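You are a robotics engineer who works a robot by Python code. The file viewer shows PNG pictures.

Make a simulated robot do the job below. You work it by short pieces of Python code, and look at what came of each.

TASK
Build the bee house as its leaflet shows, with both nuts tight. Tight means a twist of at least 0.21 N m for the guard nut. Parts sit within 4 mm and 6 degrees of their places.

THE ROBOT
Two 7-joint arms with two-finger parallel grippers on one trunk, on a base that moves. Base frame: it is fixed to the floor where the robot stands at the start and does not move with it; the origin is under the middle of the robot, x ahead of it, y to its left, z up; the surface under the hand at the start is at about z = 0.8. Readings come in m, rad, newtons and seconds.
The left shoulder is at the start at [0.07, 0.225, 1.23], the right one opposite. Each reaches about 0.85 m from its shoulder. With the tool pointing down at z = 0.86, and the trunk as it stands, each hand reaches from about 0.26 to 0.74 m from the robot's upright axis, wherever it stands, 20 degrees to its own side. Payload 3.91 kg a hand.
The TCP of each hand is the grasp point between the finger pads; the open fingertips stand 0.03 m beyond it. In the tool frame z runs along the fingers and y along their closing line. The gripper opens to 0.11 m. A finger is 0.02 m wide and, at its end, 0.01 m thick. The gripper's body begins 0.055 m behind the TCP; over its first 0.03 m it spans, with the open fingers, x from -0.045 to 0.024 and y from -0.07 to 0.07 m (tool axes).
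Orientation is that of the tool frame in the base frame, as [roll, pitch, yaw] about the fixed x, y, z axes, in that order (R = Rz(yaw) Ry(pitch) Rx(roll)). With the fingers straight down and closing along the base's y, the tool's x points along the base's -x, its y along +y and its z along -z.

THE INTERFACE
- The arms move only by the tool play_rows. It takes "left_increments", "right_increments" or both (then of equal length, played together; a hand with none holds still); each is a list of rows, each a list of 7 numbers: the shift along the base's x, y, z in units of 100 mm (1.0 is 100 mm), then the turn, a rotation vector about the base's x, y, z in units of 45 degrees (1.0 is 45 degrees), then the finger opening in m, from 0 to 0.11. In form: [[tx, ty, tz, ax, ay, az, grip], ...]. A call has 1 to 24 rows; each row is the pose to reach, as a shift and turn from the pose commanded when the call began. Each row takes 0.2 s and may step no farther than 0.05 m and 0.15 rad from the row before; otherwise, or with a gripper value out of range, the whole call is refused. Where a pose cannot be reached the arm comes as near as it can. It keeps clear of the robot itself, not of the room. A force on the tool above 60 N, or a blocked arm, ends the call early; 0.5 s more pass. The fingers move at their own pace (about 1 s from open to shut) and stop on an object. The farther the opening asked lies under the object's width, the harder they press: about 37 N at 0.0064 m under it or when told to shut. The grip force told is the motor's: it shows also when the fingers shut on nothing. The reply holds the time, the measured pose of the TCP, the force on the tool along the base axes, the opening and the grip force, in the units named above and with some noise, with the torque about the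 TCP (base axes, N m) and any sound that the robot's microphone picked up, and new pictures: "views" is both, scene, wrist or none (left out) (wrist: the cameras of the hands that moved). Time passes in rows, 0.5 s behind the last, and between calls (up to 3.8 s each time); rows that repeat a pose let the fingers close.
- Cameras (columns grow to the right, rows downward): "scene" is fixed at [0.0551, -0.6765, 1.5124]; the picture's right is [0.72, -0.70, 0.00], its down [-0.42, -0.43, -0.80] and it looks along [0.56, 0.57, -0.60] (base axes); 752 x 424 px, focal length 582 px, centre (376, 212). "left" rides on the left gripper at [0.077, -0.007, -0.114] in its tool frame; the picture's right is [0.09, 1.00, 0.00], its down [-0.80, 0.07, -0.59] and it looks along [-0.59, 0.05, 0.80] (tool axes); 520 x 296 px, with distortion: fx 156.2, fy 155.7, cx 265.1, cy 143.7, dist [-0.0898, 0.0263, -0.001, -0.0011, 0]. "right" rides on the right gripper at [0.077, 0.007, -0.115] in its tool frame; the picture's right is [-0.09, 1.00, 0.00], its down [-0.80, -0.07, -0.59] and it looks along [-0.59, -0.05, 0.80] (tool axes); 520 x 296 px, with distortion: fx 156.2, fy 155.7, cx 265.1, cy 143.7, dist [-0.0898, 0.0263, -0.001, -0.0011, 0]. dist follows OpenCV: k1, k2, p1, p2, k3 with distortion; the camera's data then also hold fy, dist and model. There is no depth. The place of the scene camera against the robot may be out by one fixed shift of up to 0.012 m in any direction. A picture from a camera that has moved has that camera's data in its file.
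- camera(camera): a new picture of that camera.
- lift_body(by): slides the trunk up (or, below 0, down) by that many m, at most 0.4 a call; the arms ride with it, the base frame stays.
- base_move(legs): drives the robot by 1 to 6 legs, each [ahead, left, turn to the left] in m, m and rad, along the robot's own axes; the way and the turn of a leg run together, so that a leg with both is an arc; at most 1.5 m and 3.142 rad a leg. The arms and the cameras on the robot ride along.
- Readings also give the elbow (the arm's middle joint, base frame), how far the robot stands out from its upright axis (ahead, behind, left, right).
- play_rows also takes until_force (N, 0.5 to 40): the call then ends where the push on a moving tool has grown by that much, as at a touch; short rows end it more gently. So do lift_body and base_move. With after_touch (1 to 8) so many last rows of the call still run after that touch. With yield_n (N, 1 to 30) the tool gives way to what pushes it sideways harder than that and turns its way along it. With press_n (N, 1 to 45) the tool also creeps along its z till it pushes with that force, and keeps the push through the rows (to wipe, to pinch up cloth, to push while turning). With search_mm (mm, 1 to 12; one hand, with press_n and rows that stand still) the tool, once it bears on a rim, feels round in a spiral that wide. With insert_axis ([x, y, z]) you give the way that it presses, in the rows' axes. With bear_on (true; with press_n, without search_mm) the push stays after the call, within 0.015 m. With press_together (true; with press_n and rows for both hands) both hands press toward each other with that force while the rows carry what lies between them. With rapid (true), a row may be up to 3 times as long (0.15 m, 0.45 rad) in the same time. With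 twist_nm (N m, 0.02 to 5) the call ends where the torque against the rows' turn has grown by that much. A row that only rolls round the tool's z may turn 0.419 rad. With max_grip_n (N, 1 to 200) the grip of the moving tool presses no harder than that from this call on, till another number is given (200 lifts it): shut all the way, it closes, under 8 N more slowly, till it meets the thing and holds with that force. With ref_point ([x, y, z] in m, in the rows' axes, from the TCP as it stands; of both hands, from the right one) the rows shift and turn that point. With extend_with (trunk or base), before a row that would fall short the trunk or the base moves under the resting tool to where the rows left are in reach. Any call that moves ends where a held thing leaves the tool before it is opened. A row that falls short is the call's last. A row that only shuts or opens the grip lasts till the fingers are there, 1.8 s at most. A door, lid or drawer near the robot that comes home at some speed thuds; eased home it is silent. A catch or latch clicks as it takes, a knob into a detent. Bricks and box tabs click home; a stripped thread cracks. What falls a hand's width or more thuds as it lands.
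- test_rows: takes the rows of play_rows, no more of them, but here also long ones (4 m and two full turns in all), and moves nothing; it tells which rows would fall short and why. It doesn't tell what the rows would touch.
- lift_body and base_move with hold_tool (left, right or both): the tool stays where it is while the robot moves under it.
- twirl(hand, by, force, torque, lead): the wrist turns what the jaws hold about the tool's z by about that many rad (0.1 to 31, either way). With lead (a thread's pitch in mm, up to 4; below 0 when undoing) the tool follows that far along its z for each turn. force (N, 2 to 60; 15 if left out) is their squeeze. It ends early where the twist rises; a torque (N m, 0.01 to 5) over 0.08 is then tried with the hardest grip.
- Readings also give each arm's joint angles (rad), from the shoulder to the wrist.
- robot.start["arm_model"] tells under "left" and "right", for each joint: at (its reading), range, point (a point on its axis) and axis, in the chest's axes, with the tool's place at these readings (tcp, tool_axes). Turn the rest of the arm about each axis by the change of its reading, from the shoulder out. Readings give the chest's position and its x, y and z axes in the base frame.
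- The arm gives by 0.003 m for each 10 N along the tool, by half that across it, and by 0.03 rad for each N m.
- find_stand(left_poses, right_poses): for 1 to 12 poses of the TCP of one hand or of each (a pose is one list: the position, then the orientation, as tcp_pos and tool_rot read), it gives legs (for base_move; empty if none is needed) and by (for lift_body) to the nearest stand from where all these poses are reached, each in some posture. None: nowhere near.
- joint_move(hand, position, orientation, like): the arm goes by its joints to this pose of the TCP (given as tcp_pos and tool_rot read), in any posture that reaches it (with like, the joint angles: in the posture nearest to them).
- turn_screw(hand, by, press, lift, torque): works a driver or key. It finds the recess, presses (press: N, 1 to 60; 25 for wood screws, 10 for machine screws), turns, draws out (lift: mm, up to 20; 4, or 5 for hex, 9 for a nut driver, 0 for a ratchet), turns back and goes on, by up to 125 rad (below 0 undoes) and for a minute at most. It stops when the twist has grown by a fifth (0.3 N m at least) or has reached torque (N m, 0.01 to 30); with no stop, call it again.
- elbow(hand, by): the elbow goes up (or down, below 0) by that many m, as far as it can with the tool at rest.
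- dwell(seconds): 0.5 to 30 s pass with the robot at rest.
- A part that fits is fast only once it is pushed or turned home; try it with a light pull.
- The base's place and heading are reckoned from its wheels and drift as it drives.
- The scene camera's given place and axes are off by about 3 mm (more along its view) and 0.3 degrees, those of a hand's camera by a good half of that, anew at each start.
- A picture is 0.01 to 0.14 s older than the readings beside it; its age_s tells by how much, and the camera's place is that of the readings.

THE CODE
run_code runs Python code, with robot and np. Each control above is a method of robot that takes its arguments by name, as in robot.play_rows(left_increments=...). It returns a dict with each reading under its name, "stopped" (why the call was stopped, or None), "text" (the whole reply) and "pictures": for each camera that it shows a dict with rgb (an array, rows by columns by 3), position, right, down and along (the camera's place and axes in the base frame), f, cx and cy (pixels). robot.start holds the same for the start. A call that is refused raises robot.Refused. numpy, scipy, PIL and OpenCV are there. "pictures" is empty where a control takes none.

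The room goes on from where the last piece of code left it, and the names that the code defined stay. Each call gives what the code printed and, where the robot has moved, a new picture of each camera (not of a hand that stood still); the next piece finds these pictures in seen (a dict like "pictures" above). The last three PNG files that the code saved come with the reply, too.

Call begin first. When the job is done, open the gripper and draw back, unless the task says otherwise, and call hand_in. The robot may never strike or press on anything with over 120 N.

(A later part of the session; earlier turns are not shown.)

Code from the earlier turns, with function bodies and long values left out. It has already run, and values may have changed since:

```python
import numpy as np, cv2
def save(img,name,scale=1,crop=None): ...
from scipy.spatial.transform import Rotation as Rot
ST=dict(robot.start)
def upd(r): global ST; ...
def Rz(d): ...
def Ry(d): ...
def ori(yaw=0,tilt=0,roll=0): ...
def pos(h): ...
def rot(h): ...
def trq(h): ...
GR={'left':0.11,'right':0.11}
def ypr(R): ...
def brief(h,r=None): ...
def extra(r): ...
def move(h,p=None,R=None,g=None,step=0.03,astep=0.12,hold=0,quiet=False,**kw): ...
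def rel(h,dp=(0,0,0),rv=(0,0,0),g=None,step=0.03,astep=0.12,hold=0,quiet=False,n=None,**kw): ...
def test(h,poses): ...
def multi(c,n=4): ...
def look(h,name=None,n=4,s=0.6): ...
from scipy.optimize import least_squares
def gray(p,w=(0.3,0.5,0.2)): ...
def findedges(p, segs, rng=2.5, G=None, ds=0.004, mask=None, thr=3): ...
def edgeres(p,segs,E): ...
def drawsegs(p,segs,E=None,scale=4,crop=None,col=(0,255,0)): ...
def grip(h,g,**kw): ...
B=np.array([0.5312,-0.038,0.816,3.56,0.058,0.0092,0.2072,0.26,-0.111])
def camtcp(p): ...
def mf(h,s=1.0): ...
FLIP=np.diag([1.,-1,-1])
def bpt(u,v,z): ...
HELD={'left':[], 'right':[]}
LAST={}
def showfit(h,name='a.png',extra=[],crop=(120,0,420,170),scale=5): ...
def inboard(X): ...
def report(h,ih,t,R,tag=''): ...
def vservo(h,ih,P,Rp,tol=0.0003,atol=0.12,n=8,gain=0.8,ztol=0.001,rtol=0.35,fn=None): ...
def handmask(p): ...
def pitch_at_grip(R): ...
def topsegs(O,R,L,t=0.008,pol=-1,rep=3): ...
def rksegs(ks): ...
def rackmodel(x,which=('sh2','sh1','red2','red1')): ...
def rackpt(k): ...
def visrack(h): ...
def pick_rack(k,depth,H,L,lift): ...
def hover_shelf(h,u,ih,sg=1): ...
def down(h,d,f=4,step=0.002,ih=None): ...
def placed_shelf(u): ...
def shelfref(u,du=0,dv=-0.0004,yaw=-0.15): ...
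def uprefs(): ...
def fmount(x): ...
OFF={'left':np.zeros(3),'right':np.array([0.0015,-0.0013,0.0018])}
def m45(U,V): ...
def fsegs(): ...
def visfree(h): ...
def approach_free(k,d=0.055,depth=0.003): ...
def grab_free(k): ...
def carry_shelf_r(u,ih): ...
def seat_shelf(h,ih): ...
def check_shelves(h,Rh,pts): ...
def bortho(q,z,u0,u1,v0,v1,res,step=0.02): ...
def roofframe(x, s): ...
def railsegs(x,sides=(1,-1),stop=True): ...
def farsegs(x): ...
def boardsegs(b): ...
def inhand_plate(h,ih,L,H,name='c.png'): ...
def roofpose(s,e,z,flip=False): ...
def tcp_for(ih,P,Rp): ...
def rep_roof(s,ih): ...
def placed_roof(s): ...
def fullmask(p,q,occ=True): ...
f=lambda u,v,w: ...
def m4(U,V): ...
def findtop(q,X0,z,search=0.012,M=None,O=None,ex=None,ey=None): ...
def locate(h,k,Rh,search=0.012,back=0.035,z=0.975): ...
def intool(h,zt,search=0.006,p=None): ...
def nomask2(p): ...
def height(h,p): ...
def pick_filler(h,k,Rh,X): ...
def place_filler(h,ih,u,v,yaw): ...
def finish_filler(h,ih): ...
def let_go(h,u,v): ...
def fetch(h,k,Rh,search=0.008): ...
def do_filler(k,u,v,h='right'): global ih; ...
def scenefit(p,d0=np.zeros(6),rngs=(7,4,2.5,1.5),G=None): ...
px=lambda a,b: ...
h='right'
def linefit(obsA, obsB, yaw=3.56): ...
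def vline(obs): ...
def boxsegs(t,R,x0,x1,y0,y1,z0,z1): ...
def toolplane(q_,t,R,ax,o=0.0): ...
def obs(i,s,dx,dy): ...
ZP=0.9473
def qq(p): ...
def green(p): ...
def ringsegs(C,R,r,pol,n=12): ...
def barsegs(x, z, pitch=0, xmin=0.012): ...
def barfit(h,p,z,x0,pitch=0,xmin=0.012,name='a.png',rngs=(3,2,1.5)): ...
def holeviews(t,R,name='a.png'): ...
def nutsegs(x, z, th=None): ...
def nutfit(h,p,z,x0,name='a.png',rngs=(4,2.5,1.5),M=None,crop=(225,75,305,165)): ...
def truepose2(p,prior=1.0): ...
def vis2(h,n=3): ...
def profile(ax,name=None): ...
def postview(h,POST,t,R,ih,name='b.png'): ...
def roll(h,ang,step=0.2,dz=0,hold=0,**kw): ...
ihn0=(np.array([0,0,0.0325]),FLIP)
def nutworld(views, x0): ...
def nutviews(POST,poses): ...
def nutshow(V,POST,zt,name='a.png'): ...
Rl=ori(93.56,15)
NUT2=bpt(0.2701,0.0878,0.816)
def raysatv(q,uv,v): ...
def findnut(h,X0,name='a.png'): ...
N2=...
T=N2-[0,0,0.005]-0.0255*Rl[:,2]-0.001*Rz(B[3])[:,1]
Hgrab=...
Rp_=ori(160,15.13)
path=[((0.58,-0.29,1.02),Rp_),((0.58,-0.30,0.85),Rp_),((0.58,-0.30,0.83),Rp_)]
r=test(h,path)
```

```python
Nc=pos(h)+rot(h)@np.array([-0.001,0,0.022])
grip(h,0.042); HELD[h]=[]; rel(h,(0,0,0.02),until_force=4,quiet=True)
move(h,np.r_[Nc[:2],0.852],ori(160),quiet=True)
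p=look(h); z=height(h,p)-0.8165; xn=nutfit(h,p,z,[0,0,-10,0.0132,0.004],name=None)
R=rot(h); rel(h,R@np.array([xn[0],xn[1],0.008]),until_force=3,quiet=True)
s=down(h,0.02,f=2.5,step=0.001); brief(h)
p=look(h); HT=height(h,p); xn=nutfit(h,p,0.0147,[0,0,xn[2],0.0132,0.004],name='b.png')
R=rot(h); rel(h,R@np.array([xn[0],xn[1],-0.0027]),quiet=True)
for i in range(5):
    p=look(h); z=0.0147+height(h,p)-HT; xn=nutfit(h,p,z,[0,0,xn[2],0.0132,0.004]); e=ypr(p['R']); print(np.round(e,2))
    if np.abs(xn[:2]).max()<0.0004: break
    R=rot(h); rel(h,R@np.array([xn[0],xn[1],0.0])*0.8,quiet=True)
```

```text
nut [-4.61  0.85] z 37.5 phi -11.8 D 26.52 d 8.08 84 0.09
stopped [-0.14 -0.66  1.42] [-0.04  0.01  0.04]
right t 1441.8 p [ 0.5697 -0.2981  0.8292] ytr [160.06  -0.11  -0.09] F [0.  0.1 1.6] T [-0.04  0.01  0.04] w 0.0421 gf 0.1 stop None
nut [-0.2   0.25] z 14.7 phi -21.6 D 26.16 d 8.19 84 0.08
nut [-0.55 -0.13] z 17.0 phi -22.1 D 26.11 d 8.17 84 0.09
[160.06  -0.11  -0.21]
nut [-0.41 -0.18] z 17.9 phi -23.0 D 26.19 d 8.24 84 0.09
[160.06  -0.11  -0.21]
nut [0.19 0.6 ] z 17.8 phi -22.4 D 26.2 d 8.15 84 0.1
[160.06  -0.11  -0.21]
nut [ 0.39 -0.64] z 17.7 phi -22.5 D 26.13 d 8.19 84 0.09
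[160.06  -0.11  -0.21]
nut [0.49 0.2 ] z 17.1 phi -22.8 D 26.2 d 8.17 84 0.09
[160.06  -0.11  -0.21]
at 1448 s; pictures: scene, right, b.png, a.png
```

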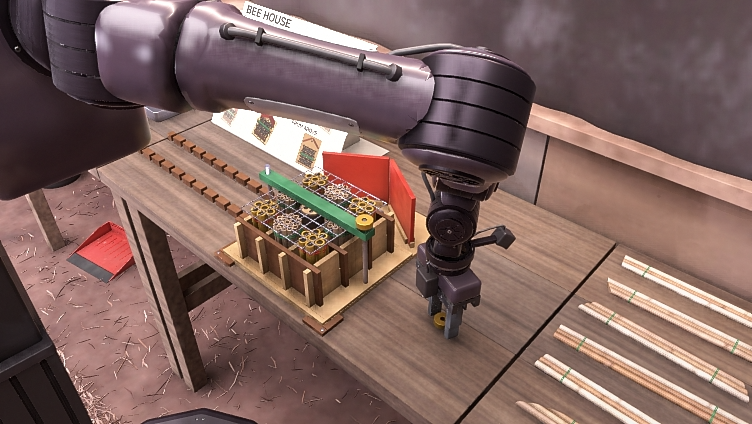

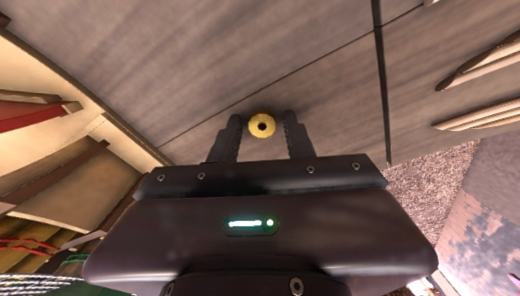

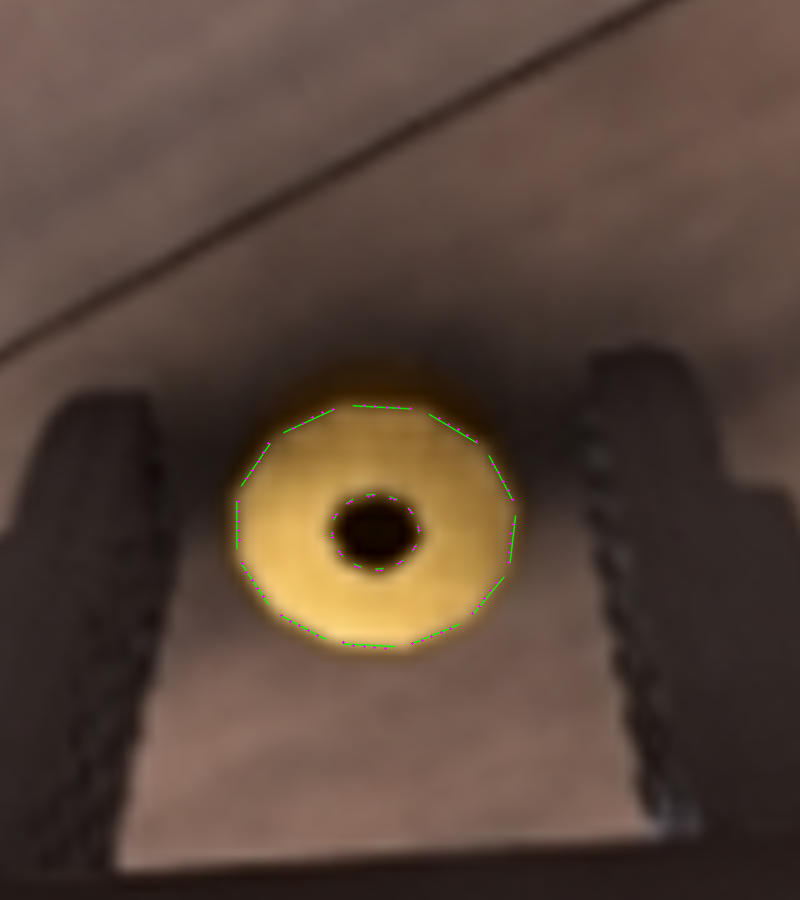

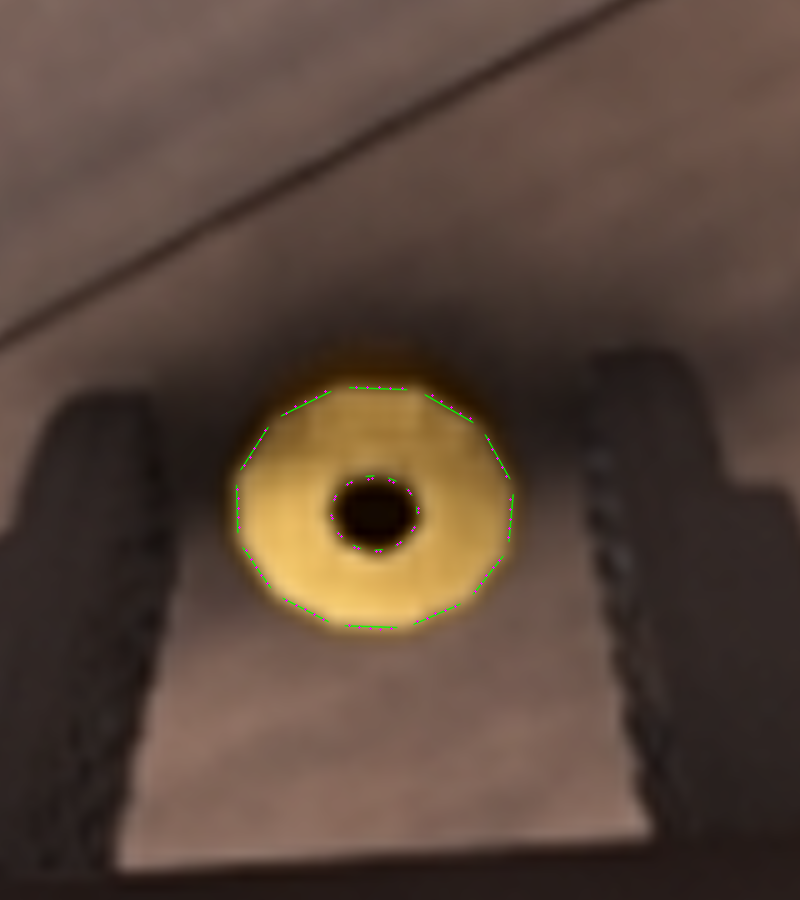

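```python
grip(h,0.033); grip(h,0.0,max_grip_n=200); rel(h,hold=1,quiet=True); brief(h)
p=look(h); ZN=0.0147+height(h,p)-HT; ZN=0.5*(ZN+0.0173); PN=pitch_at_grip(p['R']); print(ZN,PN)
xn=nutfit(h,p,ZN,xn,M=nomask2(p),name=None)
r=rel(h,(0,0,0.03),until_force=6,quiet=True); move(h,(0.57,-0.28,1.03),None,quiet=True)
p=look(h); xn2=nutfit(h,p,ZN,xn,M=nomask2(p),name='c.png')
ihn=(np.r_[0.5*(xn[:2]+xn2[:2]),ZN+0.0152],Ry(PN*0.5)@FLIP); print(ihn[0])
HELD[h]=[(np.array([0,0,0.0245]),np.eye(3),(0.0135,0.0135,0.008))]
POSTL=bpt(0.0,0.1175,ZP)
r=test(h,[(bpt(0,0,1.03),ori(140)),(bpt(0,0.1175,1.02),ori(93.56)),(bpt(0,0.1175,0.96),ori(93.56)),(bpt(0,0.1175,0.96),ori(183)),(bpt(0,0.1175,0.96),ori(270))])
if 'every row' in r['text']:
    move(h,bpt(0,0,1.03),ori(140),quiet=True); move(h,bpt(0,0.1175,1.015)-OFF[h],ori(93.56),quiet=True)
    t,R=vservo(h,ihn,POSTL+[0,0,0.018],Rz(93.56-180),tol=0.0005,atol=1,n=3,rtol=0.35,fn=vis2)
    postview(h,POSTL,t,R,ihn,'b.png'); showfit(h,crop=(60,0,460,170),scale=4); print(ST['right_joint angles'])
```

```text
right t 1450.1 p [ 0.5691 -0.2968  0.8336] ytr [160.06  -0.34  -0.03] F [-0.4 -0.2  1.4] T [ 0.01 -0.01 -0.02] w 0.025 gf 37.3 stop None
0.01768061713010411 -0.3437747374504666
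nut [-0.4   0.13] z 17.7 phi -20.9 D 25.89 d 8.22 82 0.12
nut [-0.55  0.14] z 17.7 phi -21.0 D 25.73 d 8.29 84 0.11
[-0.0005  0.0001  0.0329]
every row is in reach
  err [  0.3   -1.77 -16.82] [ 0.02 -0.29  0.42]
  err [-0.21  0.15  0.39] [-0.31  0.16 -0.06]
[1.721, 0.096, -1.93, 1.826, -1.197, 0.054, 1.651]
at 1461 s; pictures: scene, right, c.png, b.png, a.png
```

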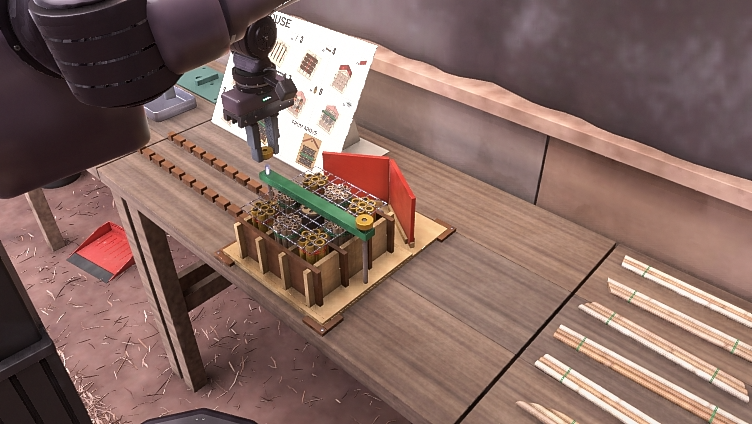

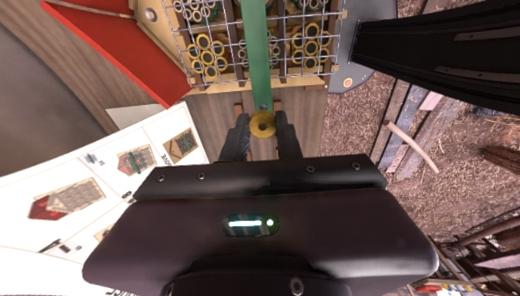

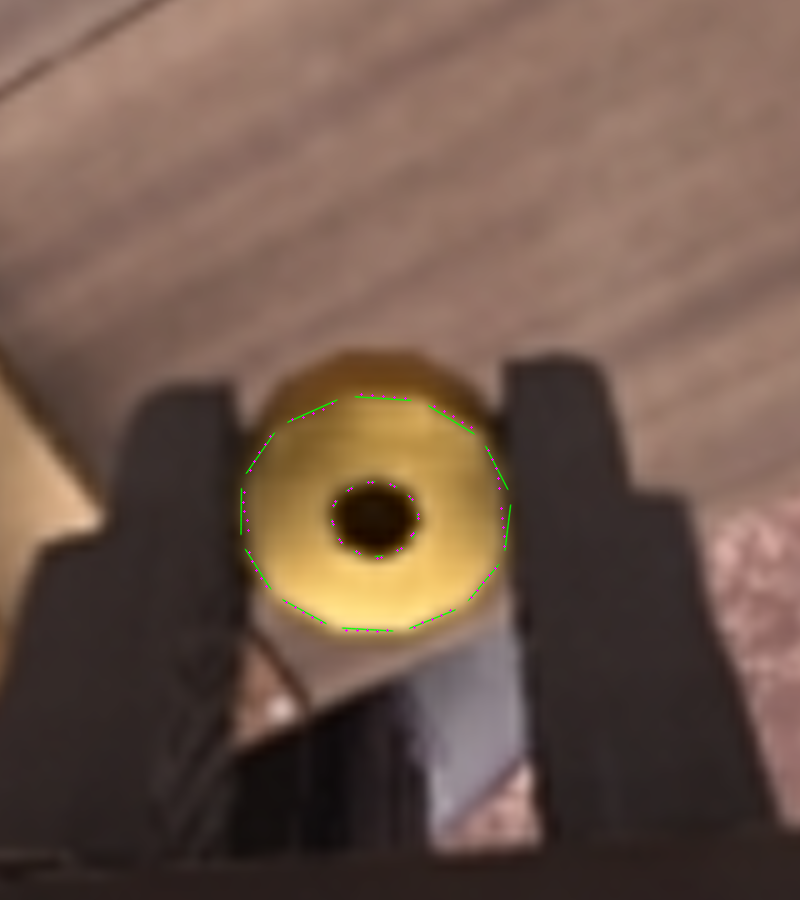

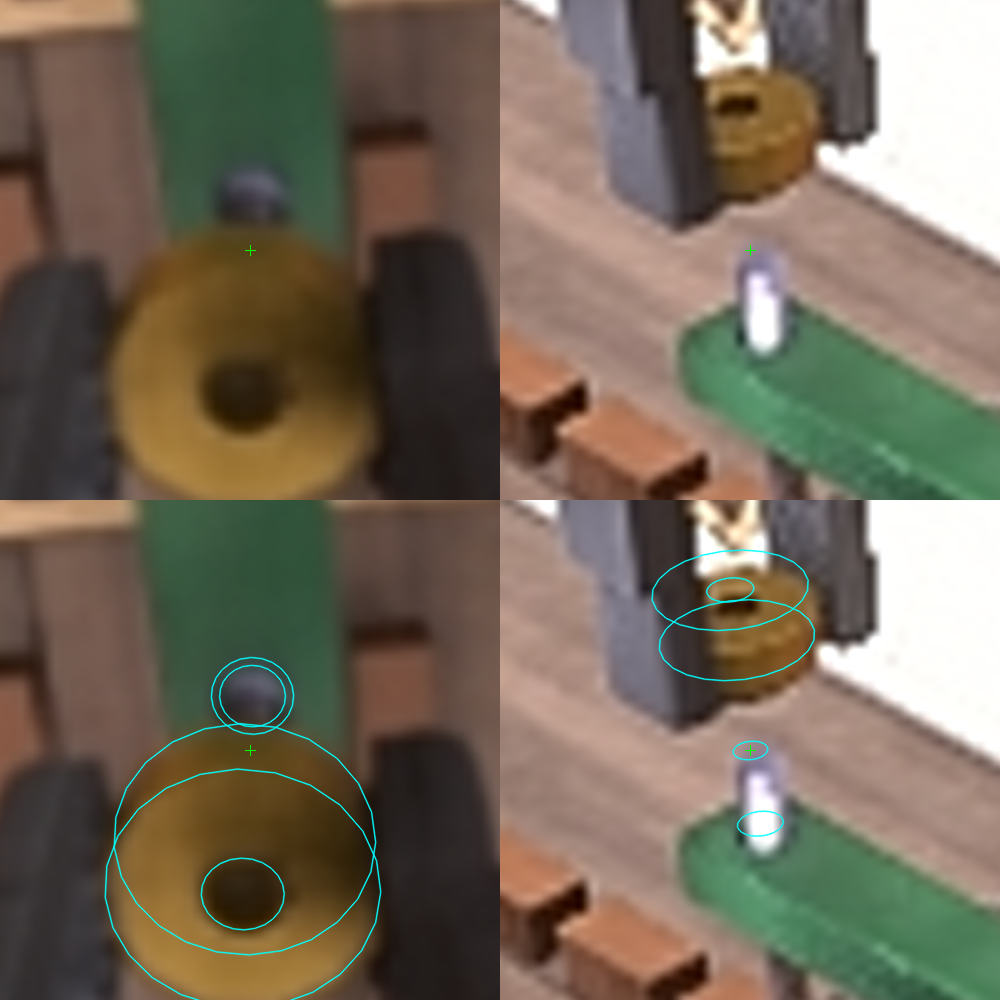

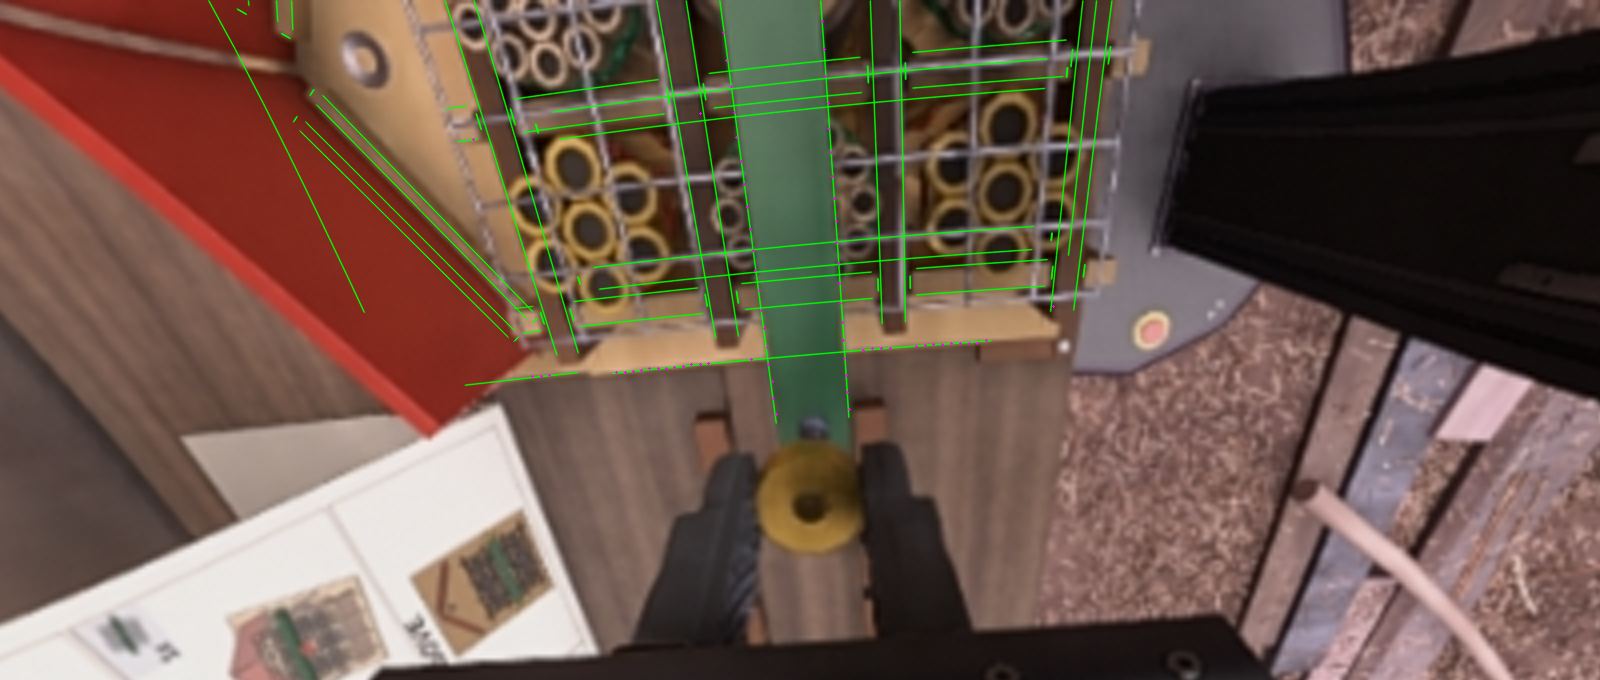

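```python
POSTL=bpt(-0.0001,0.1177,ZP)
t,R=vservo(h,ihn,POSTL+[0,0,0.005],Rz(93.56-180),tol=0.0003,atol=1,n=5,rtol=0.35,gain=0.7,fn=vis2)
postview(h,POSTL,t,R,ihn,'a.png')
s=down(h,0.010,f=3,step=0.0005); t,R=vis2(h); report(h,ihn,t,R)
if not s:
    s=down(h,0.010,f=3,step=0.0005); t,R=vis2(h); report(h,ihn,t,R)
postview(h,POSTL,t,R,ihn); brief(h)
```

```text
err [ -0.25   0.23 -12.23] [-0.32  0.15 -0.04]
  err [ 0.22  1.16 -1.9 ] [ 0.14 -0.35 -0.05]
  err [-0.16 -0.12 -0.25] [ 0.27  0.29 -0.09]
free [ 0.17 -0.22 -0.58] [ 0.02  0.04 -0.02]
 part uvz [  0.15 117.24 944.42] rot [-89.86  -0.29   0.23]
stopped [-0.38 -0.17 -1.12] [ 0.    0.02 -0.05]
 part uvz [  0.07 117.4  937.42] rot [-89.94  -0.26   0.24]
right t 1473.7 p [0.5243 0.0809 0.9681] ytr [93.71 -0.4  -0.21] F [ 0.  -0.1 -1.7] T [-0.01 -0.01  0.  ] w 0.025 gf 37.5 stop None
at 1474 s; pictures: scene, right, a.png, b.png
```

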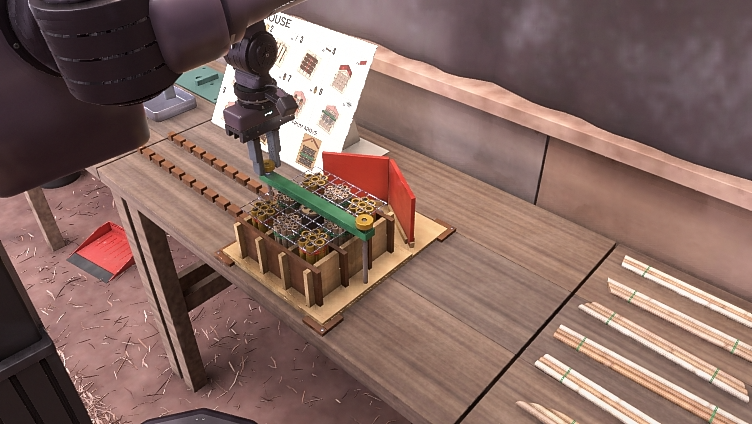

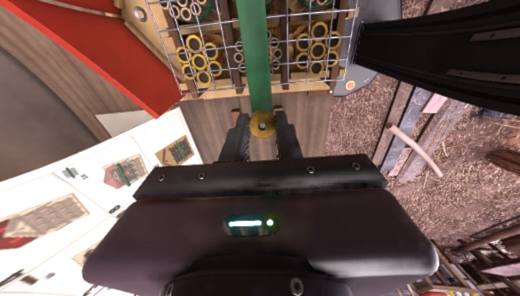

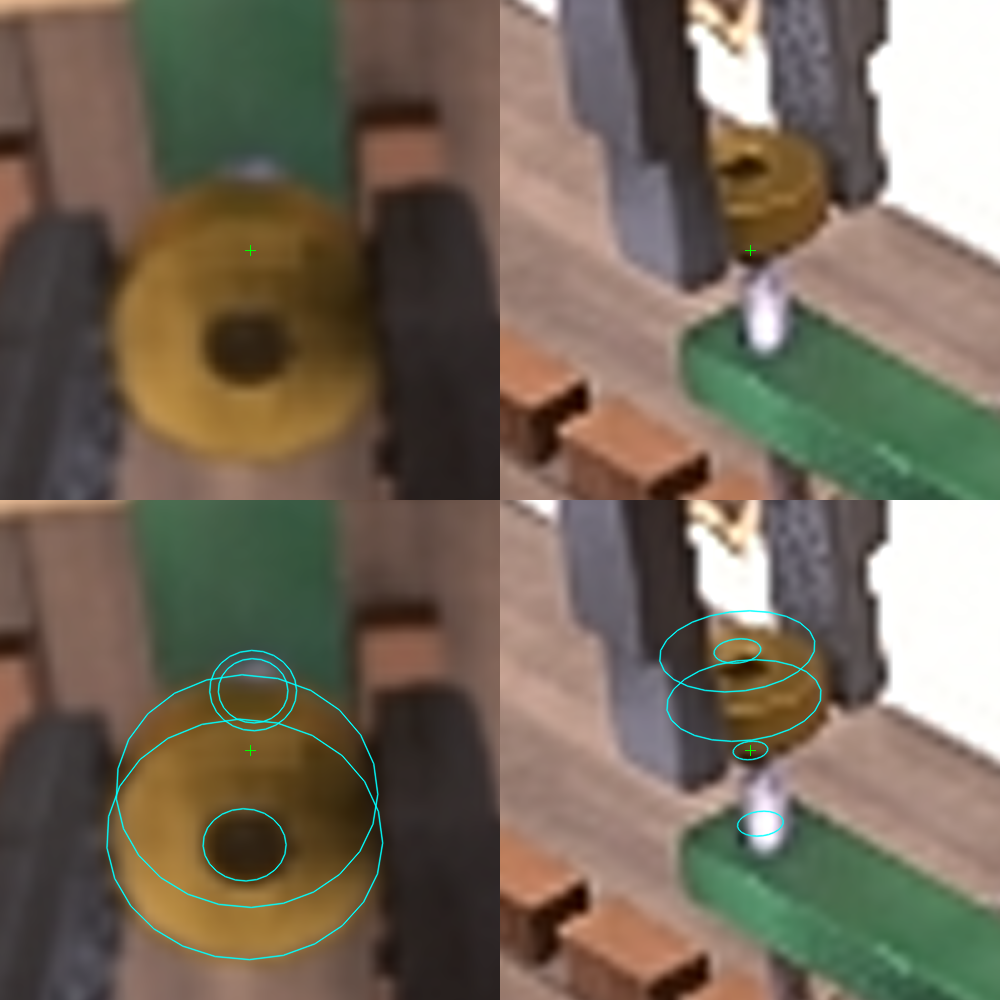

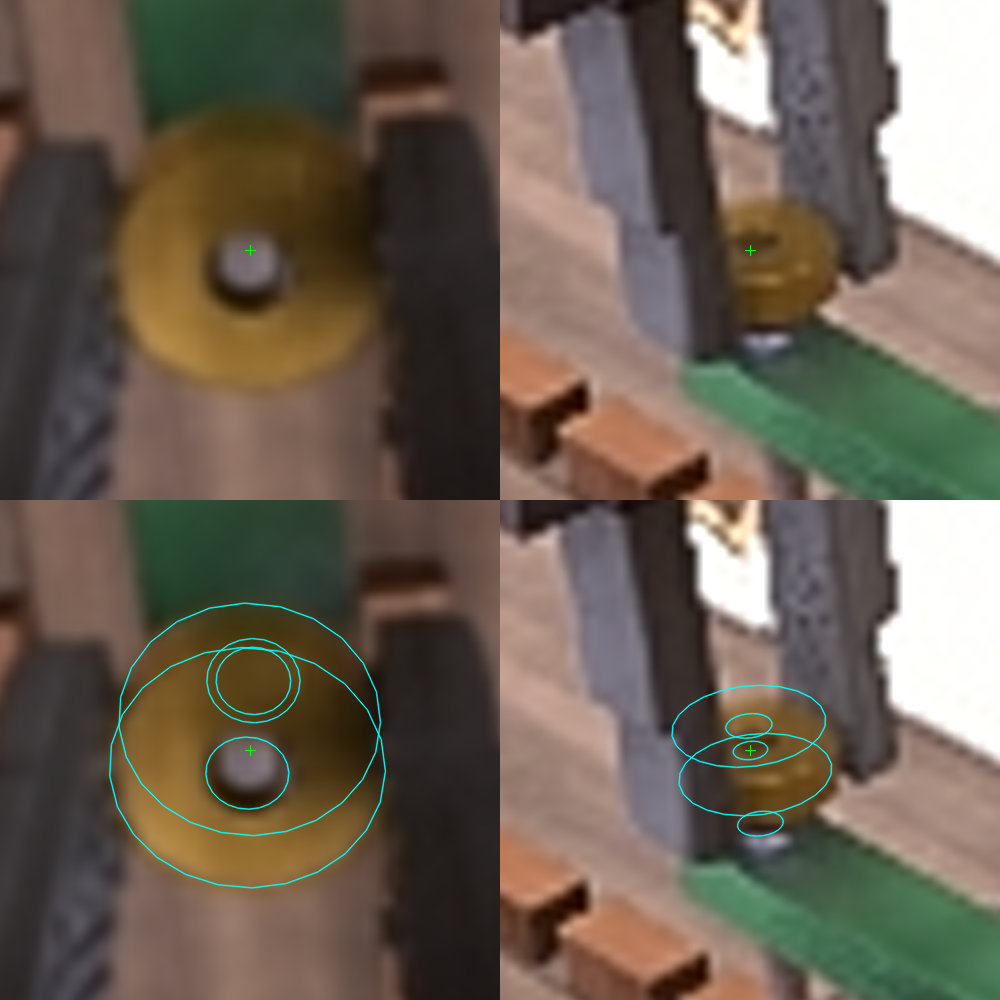

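```python
r=rel(h,hold=4,press_n=4); 
r=roll(h,1.1,press_n=4,twist_nm=0.15); print(mf(h),trq(h))
if not r['stopped']:
    rel(h,(0,0,0.0007),quiet=True); grip(h,0.036); roll(h,-2.2); roll(h,-1.25)
    t,R=vservo(h,ihn0,np.r_[POSTL[:2],0.9372],Rz(228.56-180),tol=0.0004,atol=3,n=3,rtol=0.35,gain=0.7,fn=vis2)
    p=LAST[h]; nutfit(h,p,0.0175,[0,0,0,0.0131,0.004],name='a.png')
    grip(h,0.0); rel(h,hold=1,quiet=True); print(mf(h),trq(h))
    r=roll(h,2.36,press_n=4,twist_nm=0.15); print(mf(h),trq(h)); t,R=vis2(h); report(h,ihn,t,R)
    r=rel(h,(0,0,0.004),n=8,until_force=7); print(mf(h),trq(h)); t,R=vis2(h); report(h,ihn,t,R)
    postview(h,POSTL,t,R,ihn)
```

```text
right t 1474.8 p [0.5243 0.0809 0.9681] ytr [93.71 -0.4  -0.26] F [-0.4 -0.9  3.1] T [ 0.   -0.01 -0.01] w 0.025 gf 36.9 stop None
  >> right joints allow a turn about the tool's z of: [1.396, -3.665]
right t 1476.4 p [0.5233 0.0815 0.9678] ytr [30.69 -0.06 -0.32] F [-2.5 -1.   3.3] T [-0.02  0.09  0.03] w 0.025 gf 36.8 stop None
  >> right joints allow a turn about the tool's z of: [0.349, -4.887]
[-1.34 -1.09  4.3 ] [-0.03  0.09  0.03]
right t 1481.4 p [0.5238 0.082  0.9668] ytr [156.97   0.17   0.49] F [-0.1  0.3  0.6] T [ 0.    0.02 -0.02] w 0.036 gf 0.1 stop None
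  >> right joints allow a turn about the tool's z of: [2.618, -2.443]
right t 1483.3 p [0.5238 0.082  0.968 ] ytr [-131.41    0.46   -0.15] F [ 0.3 -0.5  0.1] T [-0.01  0.02  0.01] w 0.036 gf 0.0 stop None
  >> right joints allow a turn about the tool's z of: [3.84, -1.571]
  err [0.97 0.85 0.54] [ 0.04 -0.12  0.02]
  err [ 0.41  0.7  -0.02] [-0.02 -0.19  0.03]
  err [0.55 0.62 0.1 ] [ 0.01 -0.29  0.07]
  err [ 0.02  0.53 -0.37] [-0.01 -0.18 -0.07]
nut [ 0.2  -0.44] z 17.5 phi -34.8 D 25.64 d 9.49 60 0.11
[1.4  2.19 2.23] [ 0.   -0.05 -0.02]
right t 1491.8 p [0.5234 0.0812 0.9671] ytr [93.03 -1.15 -0.09] F [ 0.7 -3.4  2.9] T [ 0.   -0.01  0.02] w 0.0265 gf 37.2 stop None
  >> right joints allow a turn about the tool's z of: [1.396, -4.189]
[-0.19 -3.35  3.21] [-0.06 -0.05  0.03]
 part uvz [  0.3  117.24 936.29] rot [-90.85  -1.04   0.53]
right t 1495.0 p [0.5233 0.0813 0.9671] ytr [92.91 -1.2  -0.21] F [ 0.4 -1.3 -5.7] T [ 0.02 -0.12 -0.02] w 0.0265 gf 37.5 stop None
  >> right joints allow a turn about the tool's z of: [1.396, -4.189]
[ 0.51 -2.14 -7.11] [-0.13 -0.08  0.01]
 part uvz [  0.02 116.77 938.75] rot [-90.73  -0.71   0.17]
at 1497 s; pictures: scene, a.png, b.png
```

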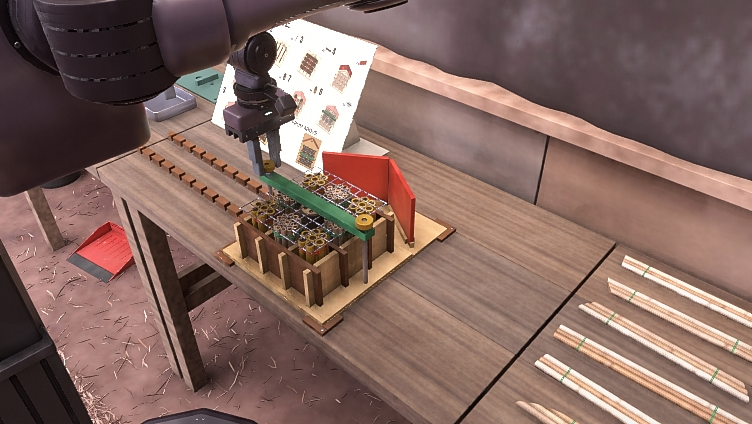

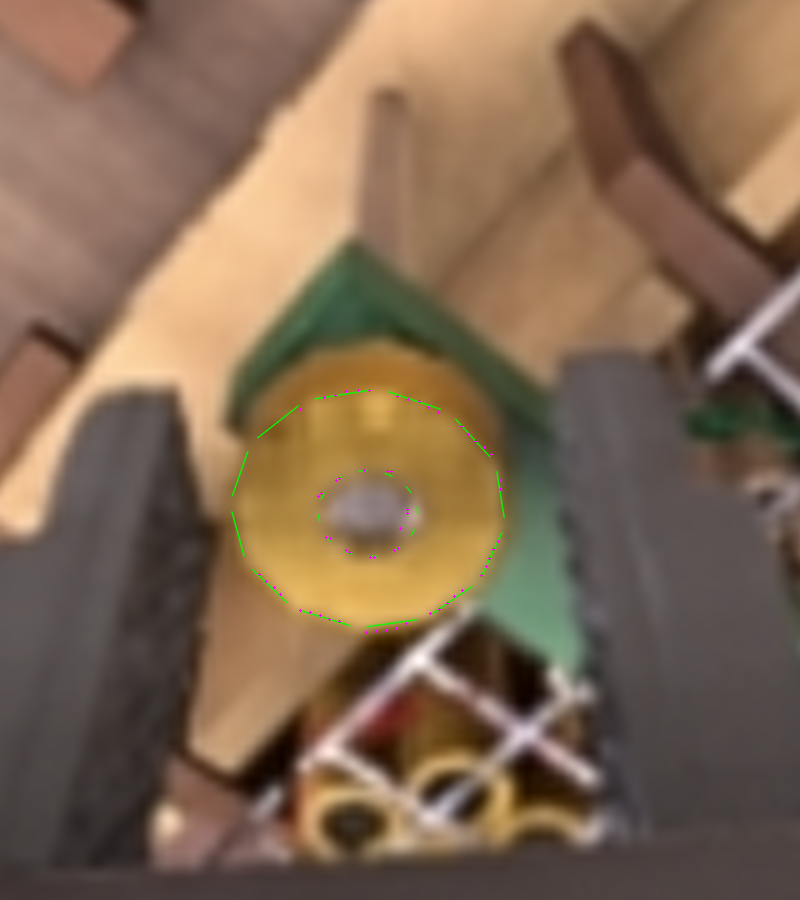

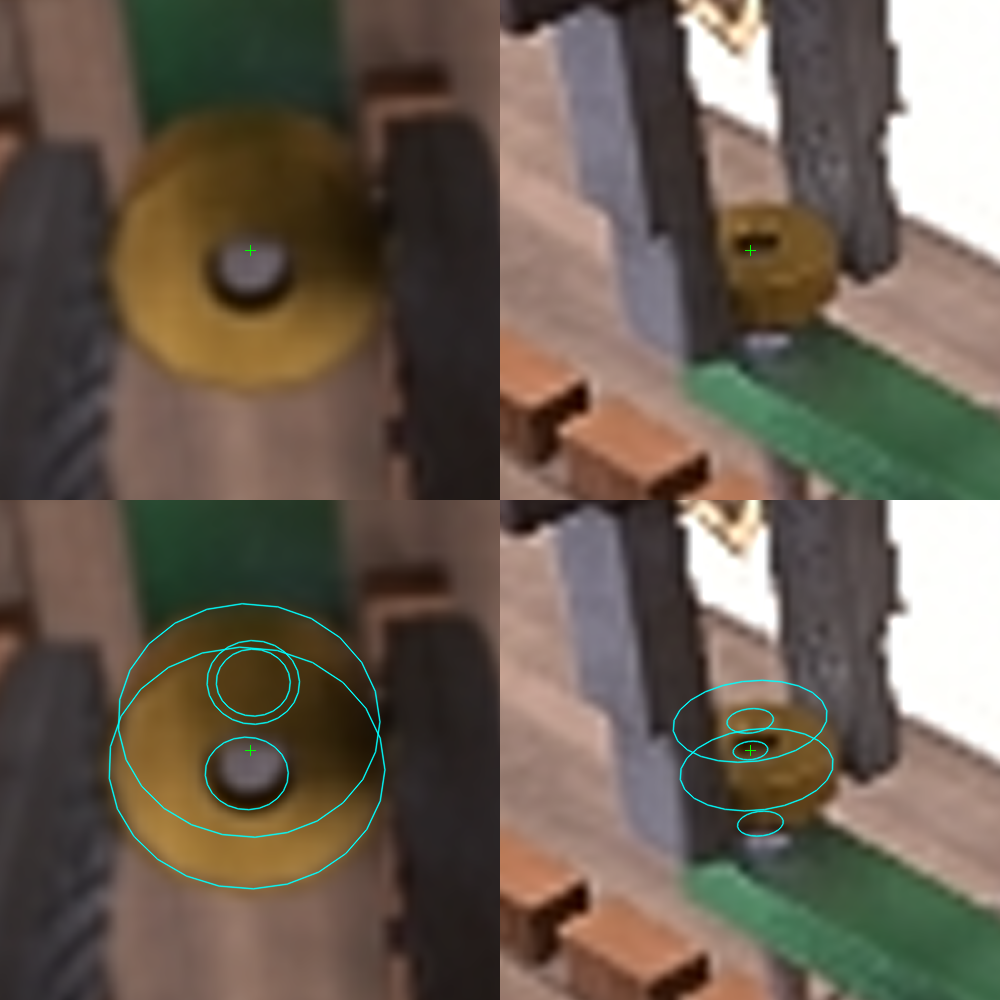

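```python
rel(h,(0,0,-0.0028),n=4,quiet=True); print(mf(h),trq(h)); grip(h,0.036); print(mf(h))
roll(h,-2.36)
POSTL=bpt(-0.0002,0.1175,ZP)
t,R=vservo(h,ihn0,np.r_[POSTL[:2],0.9358],Rz(228.56-180),tol=0.0003,atol=3,n=5,rtol=0.3,gain=0.7,fn=vis2)
p=LAST[h]; nutfit(h,p,0.0175,[0,0,0,0.0131,0.004],name='a.png'); showfit(h,'b.png',crop=(60,0,460,170),scale=4); print(ST['right_joint angles'],pos(h))
```

```text
[ 0.26 -3.62 -0.12] [-0.1  -0.1  -0.04]
[-0.02 -0.18 -0.11]
right t 1503.4 p [0.5237 0.0828 0.9675] ytr [-131.36    0.69    0.95] F [0.5 0.1 0.6] T [-0.01  0.02  0.03] w 0.0354 gf 0.1 stop None
  >> right joints allow a turn about the tool's z of: [3.84, -1.745]
  err [ 0.06  0.06 -2.02] [1.08 0.33 0.06]
  err [ 0.02 -0.01 -0.4 ] [ 0.14  0.03 -0.14]
nut [-0.37  0.13] z 17.5 phi -48.3 D 25.81 d 9.03 59 0.17
[1.904, -0.068, -2.217, 1.819, -0.855, 0.171, -0.574] [0.5245 0.0833 0.9665]
at 1505 s; pictures: scene, right, a.png, b.png
```

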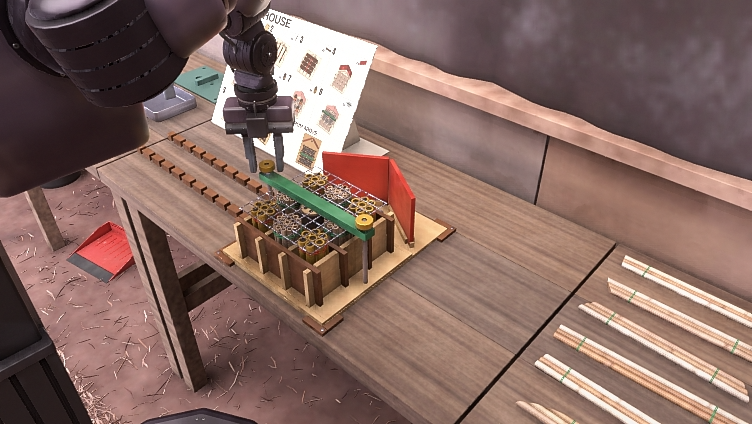

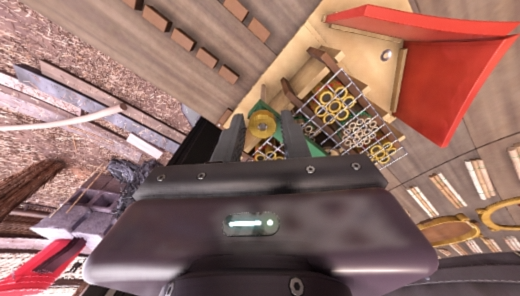

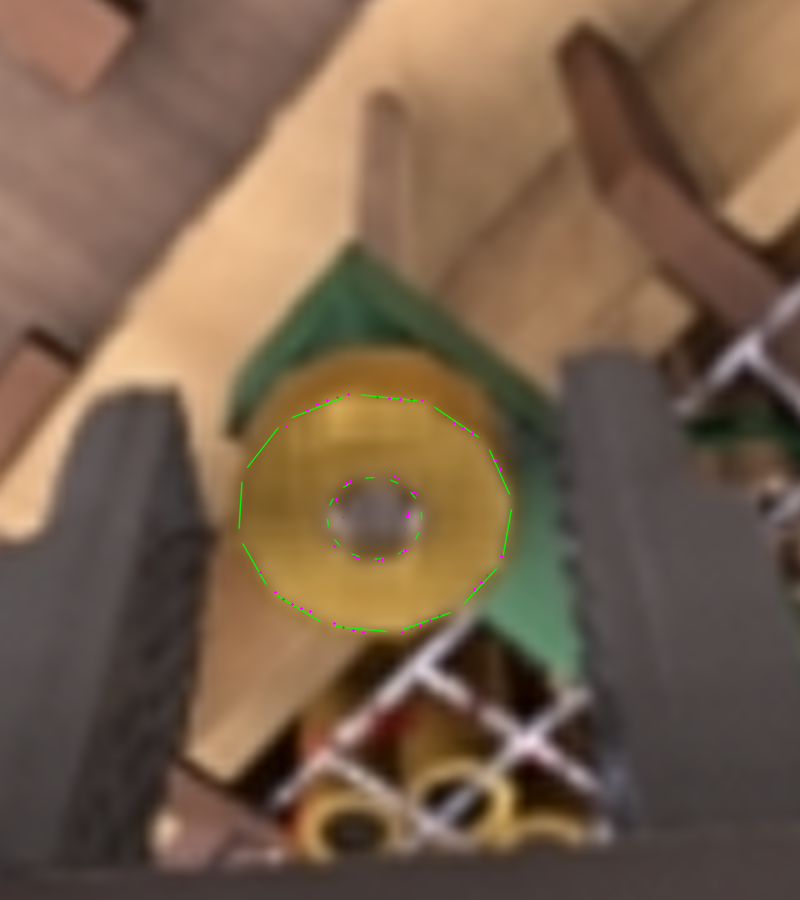

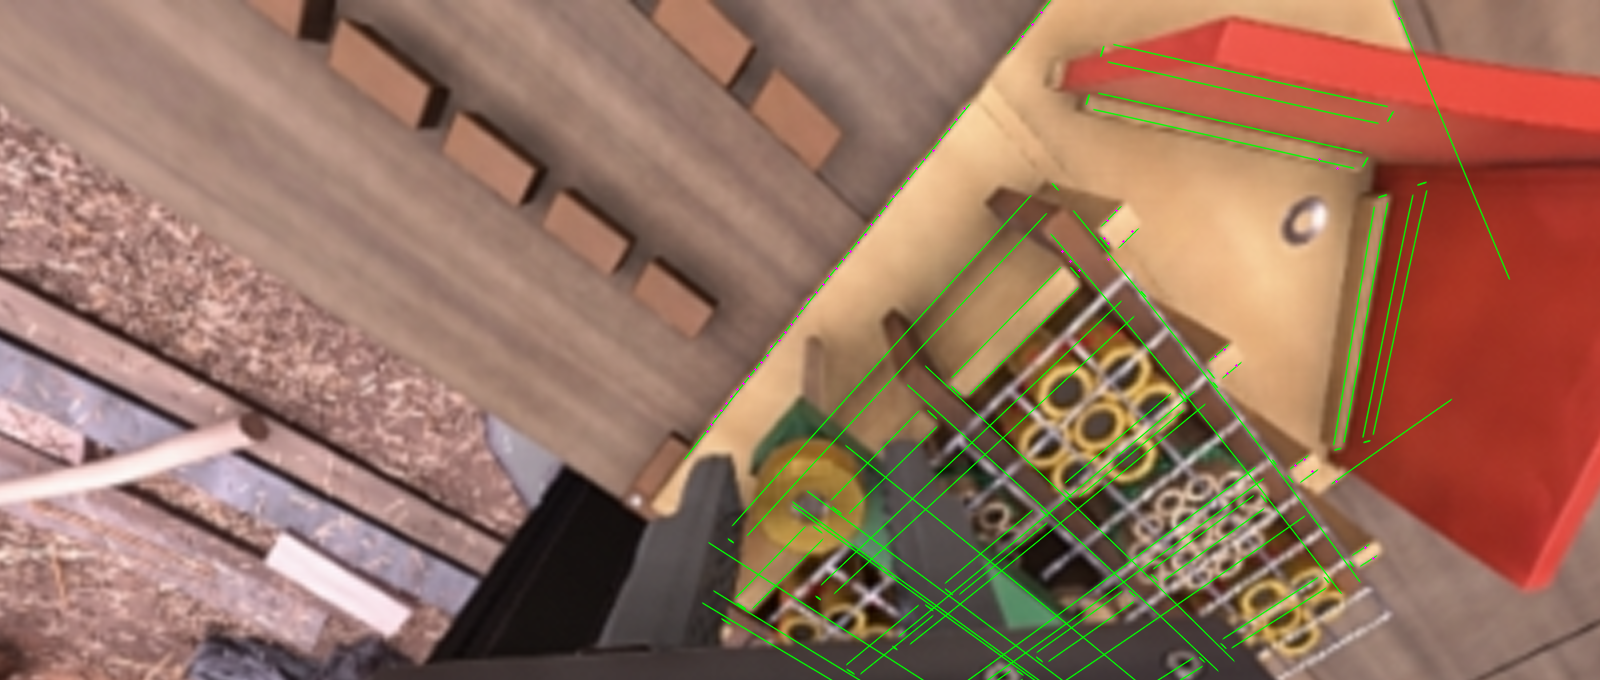

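```python
def tw(h,**kw):
    r=robot.twirl(hand=h,**kw); upd(r); GR[h]=ST[h+'_grip_width']; brief(h); extra(r); return r
r=tw(h,by=12.0,force=15,torque=0.06,lead=1.5)
t,R=vis2(h); report(h,ihn0,t,R); postview(h,POSTL,t,R,ihn0); print(ST['right_joint angles'])
```

```text
right t 1558.6 p [0.5254 0.0821 0.9661] ytr [140.81  -0.57   0.95] F [0.4 0.5 0.3] T [ 0.01 -0.05 -0.02] w 0.0422 gf 0.0 stop None
  >> fingers rolled: 12.008 | strokes: 6
 part uvz [  1.02 116.72 936.25] rot [-42.99  -0.66  -0.78]
[1.386, 0.129, -1.696, 1.7, -1.464, -0.202, 0.689]
at 1559 s; pictures: scene, right, b.png
```

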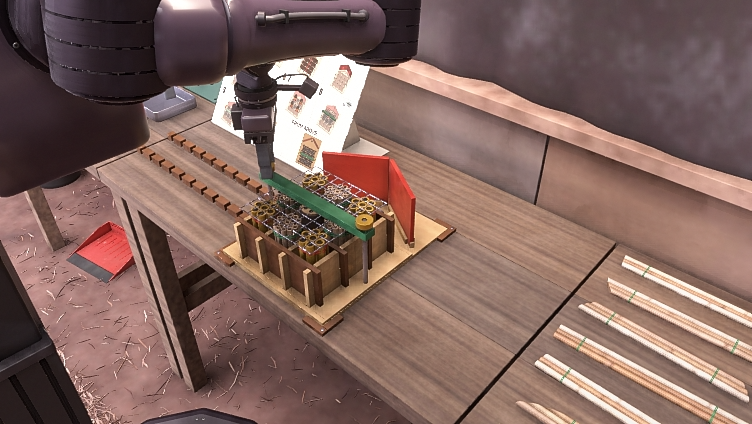

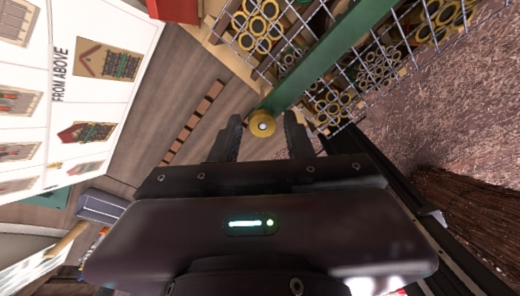

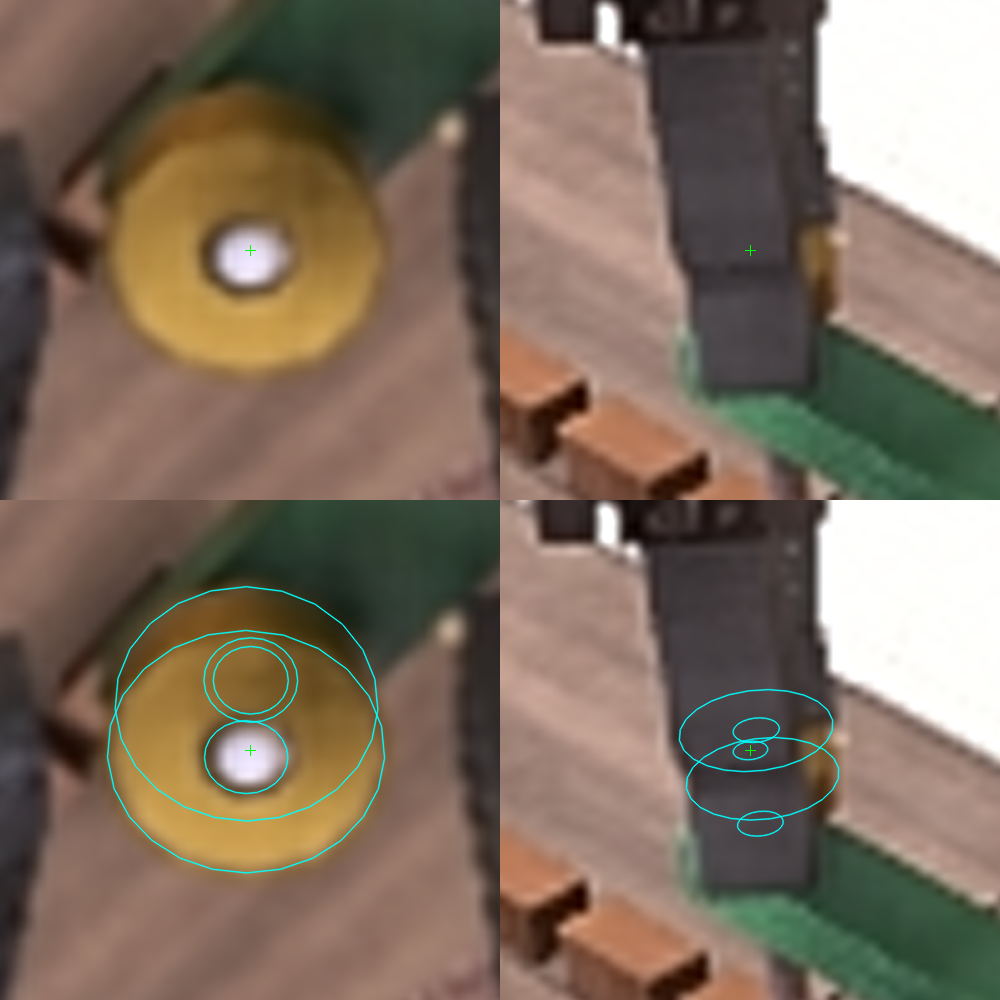

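```python
HELD[h]=[]
r=rel(h,(0,0,0.04),until_force=4,quiet=True)
r=robot.elbow(hand=h,by=0.08); upd(r); print(ST['right_joint angles'])
grip(h,0.07)
V=nutviews(POSTL,[((0.0,0.0,1.0),228.56),((0.02,-0.06,1.0),228.56),((0,-0.03,1.0),273.56)])
x=nutworld(V,np.r_[POSTL[:2],0.9485,0,0.0131]); nutshow(V,POSTL,x[2])
sc=multi('scene',6); save(np.hstack([cv2.resize(sc['rgb'][150:195,245:295],None,fx=14,fy=14,interpolation=cv2.INTER_CUBIC),cv2.resize(sc['rgb'][203:248,340:390],None,fx=14,fy=14,interpolation=cv2.INTER_CUBIC)]),'b.png')
```

```text
[1.803, 0.054, -1.99, 1.826, -1.14, 0.127, 0.866]
nut top [ -0.36 117.42 948.16] phi 0.8 D 26.52 [24, 24, 23] 0.14
at 1571 s; pictures: scene, right, a.png, b.png
```

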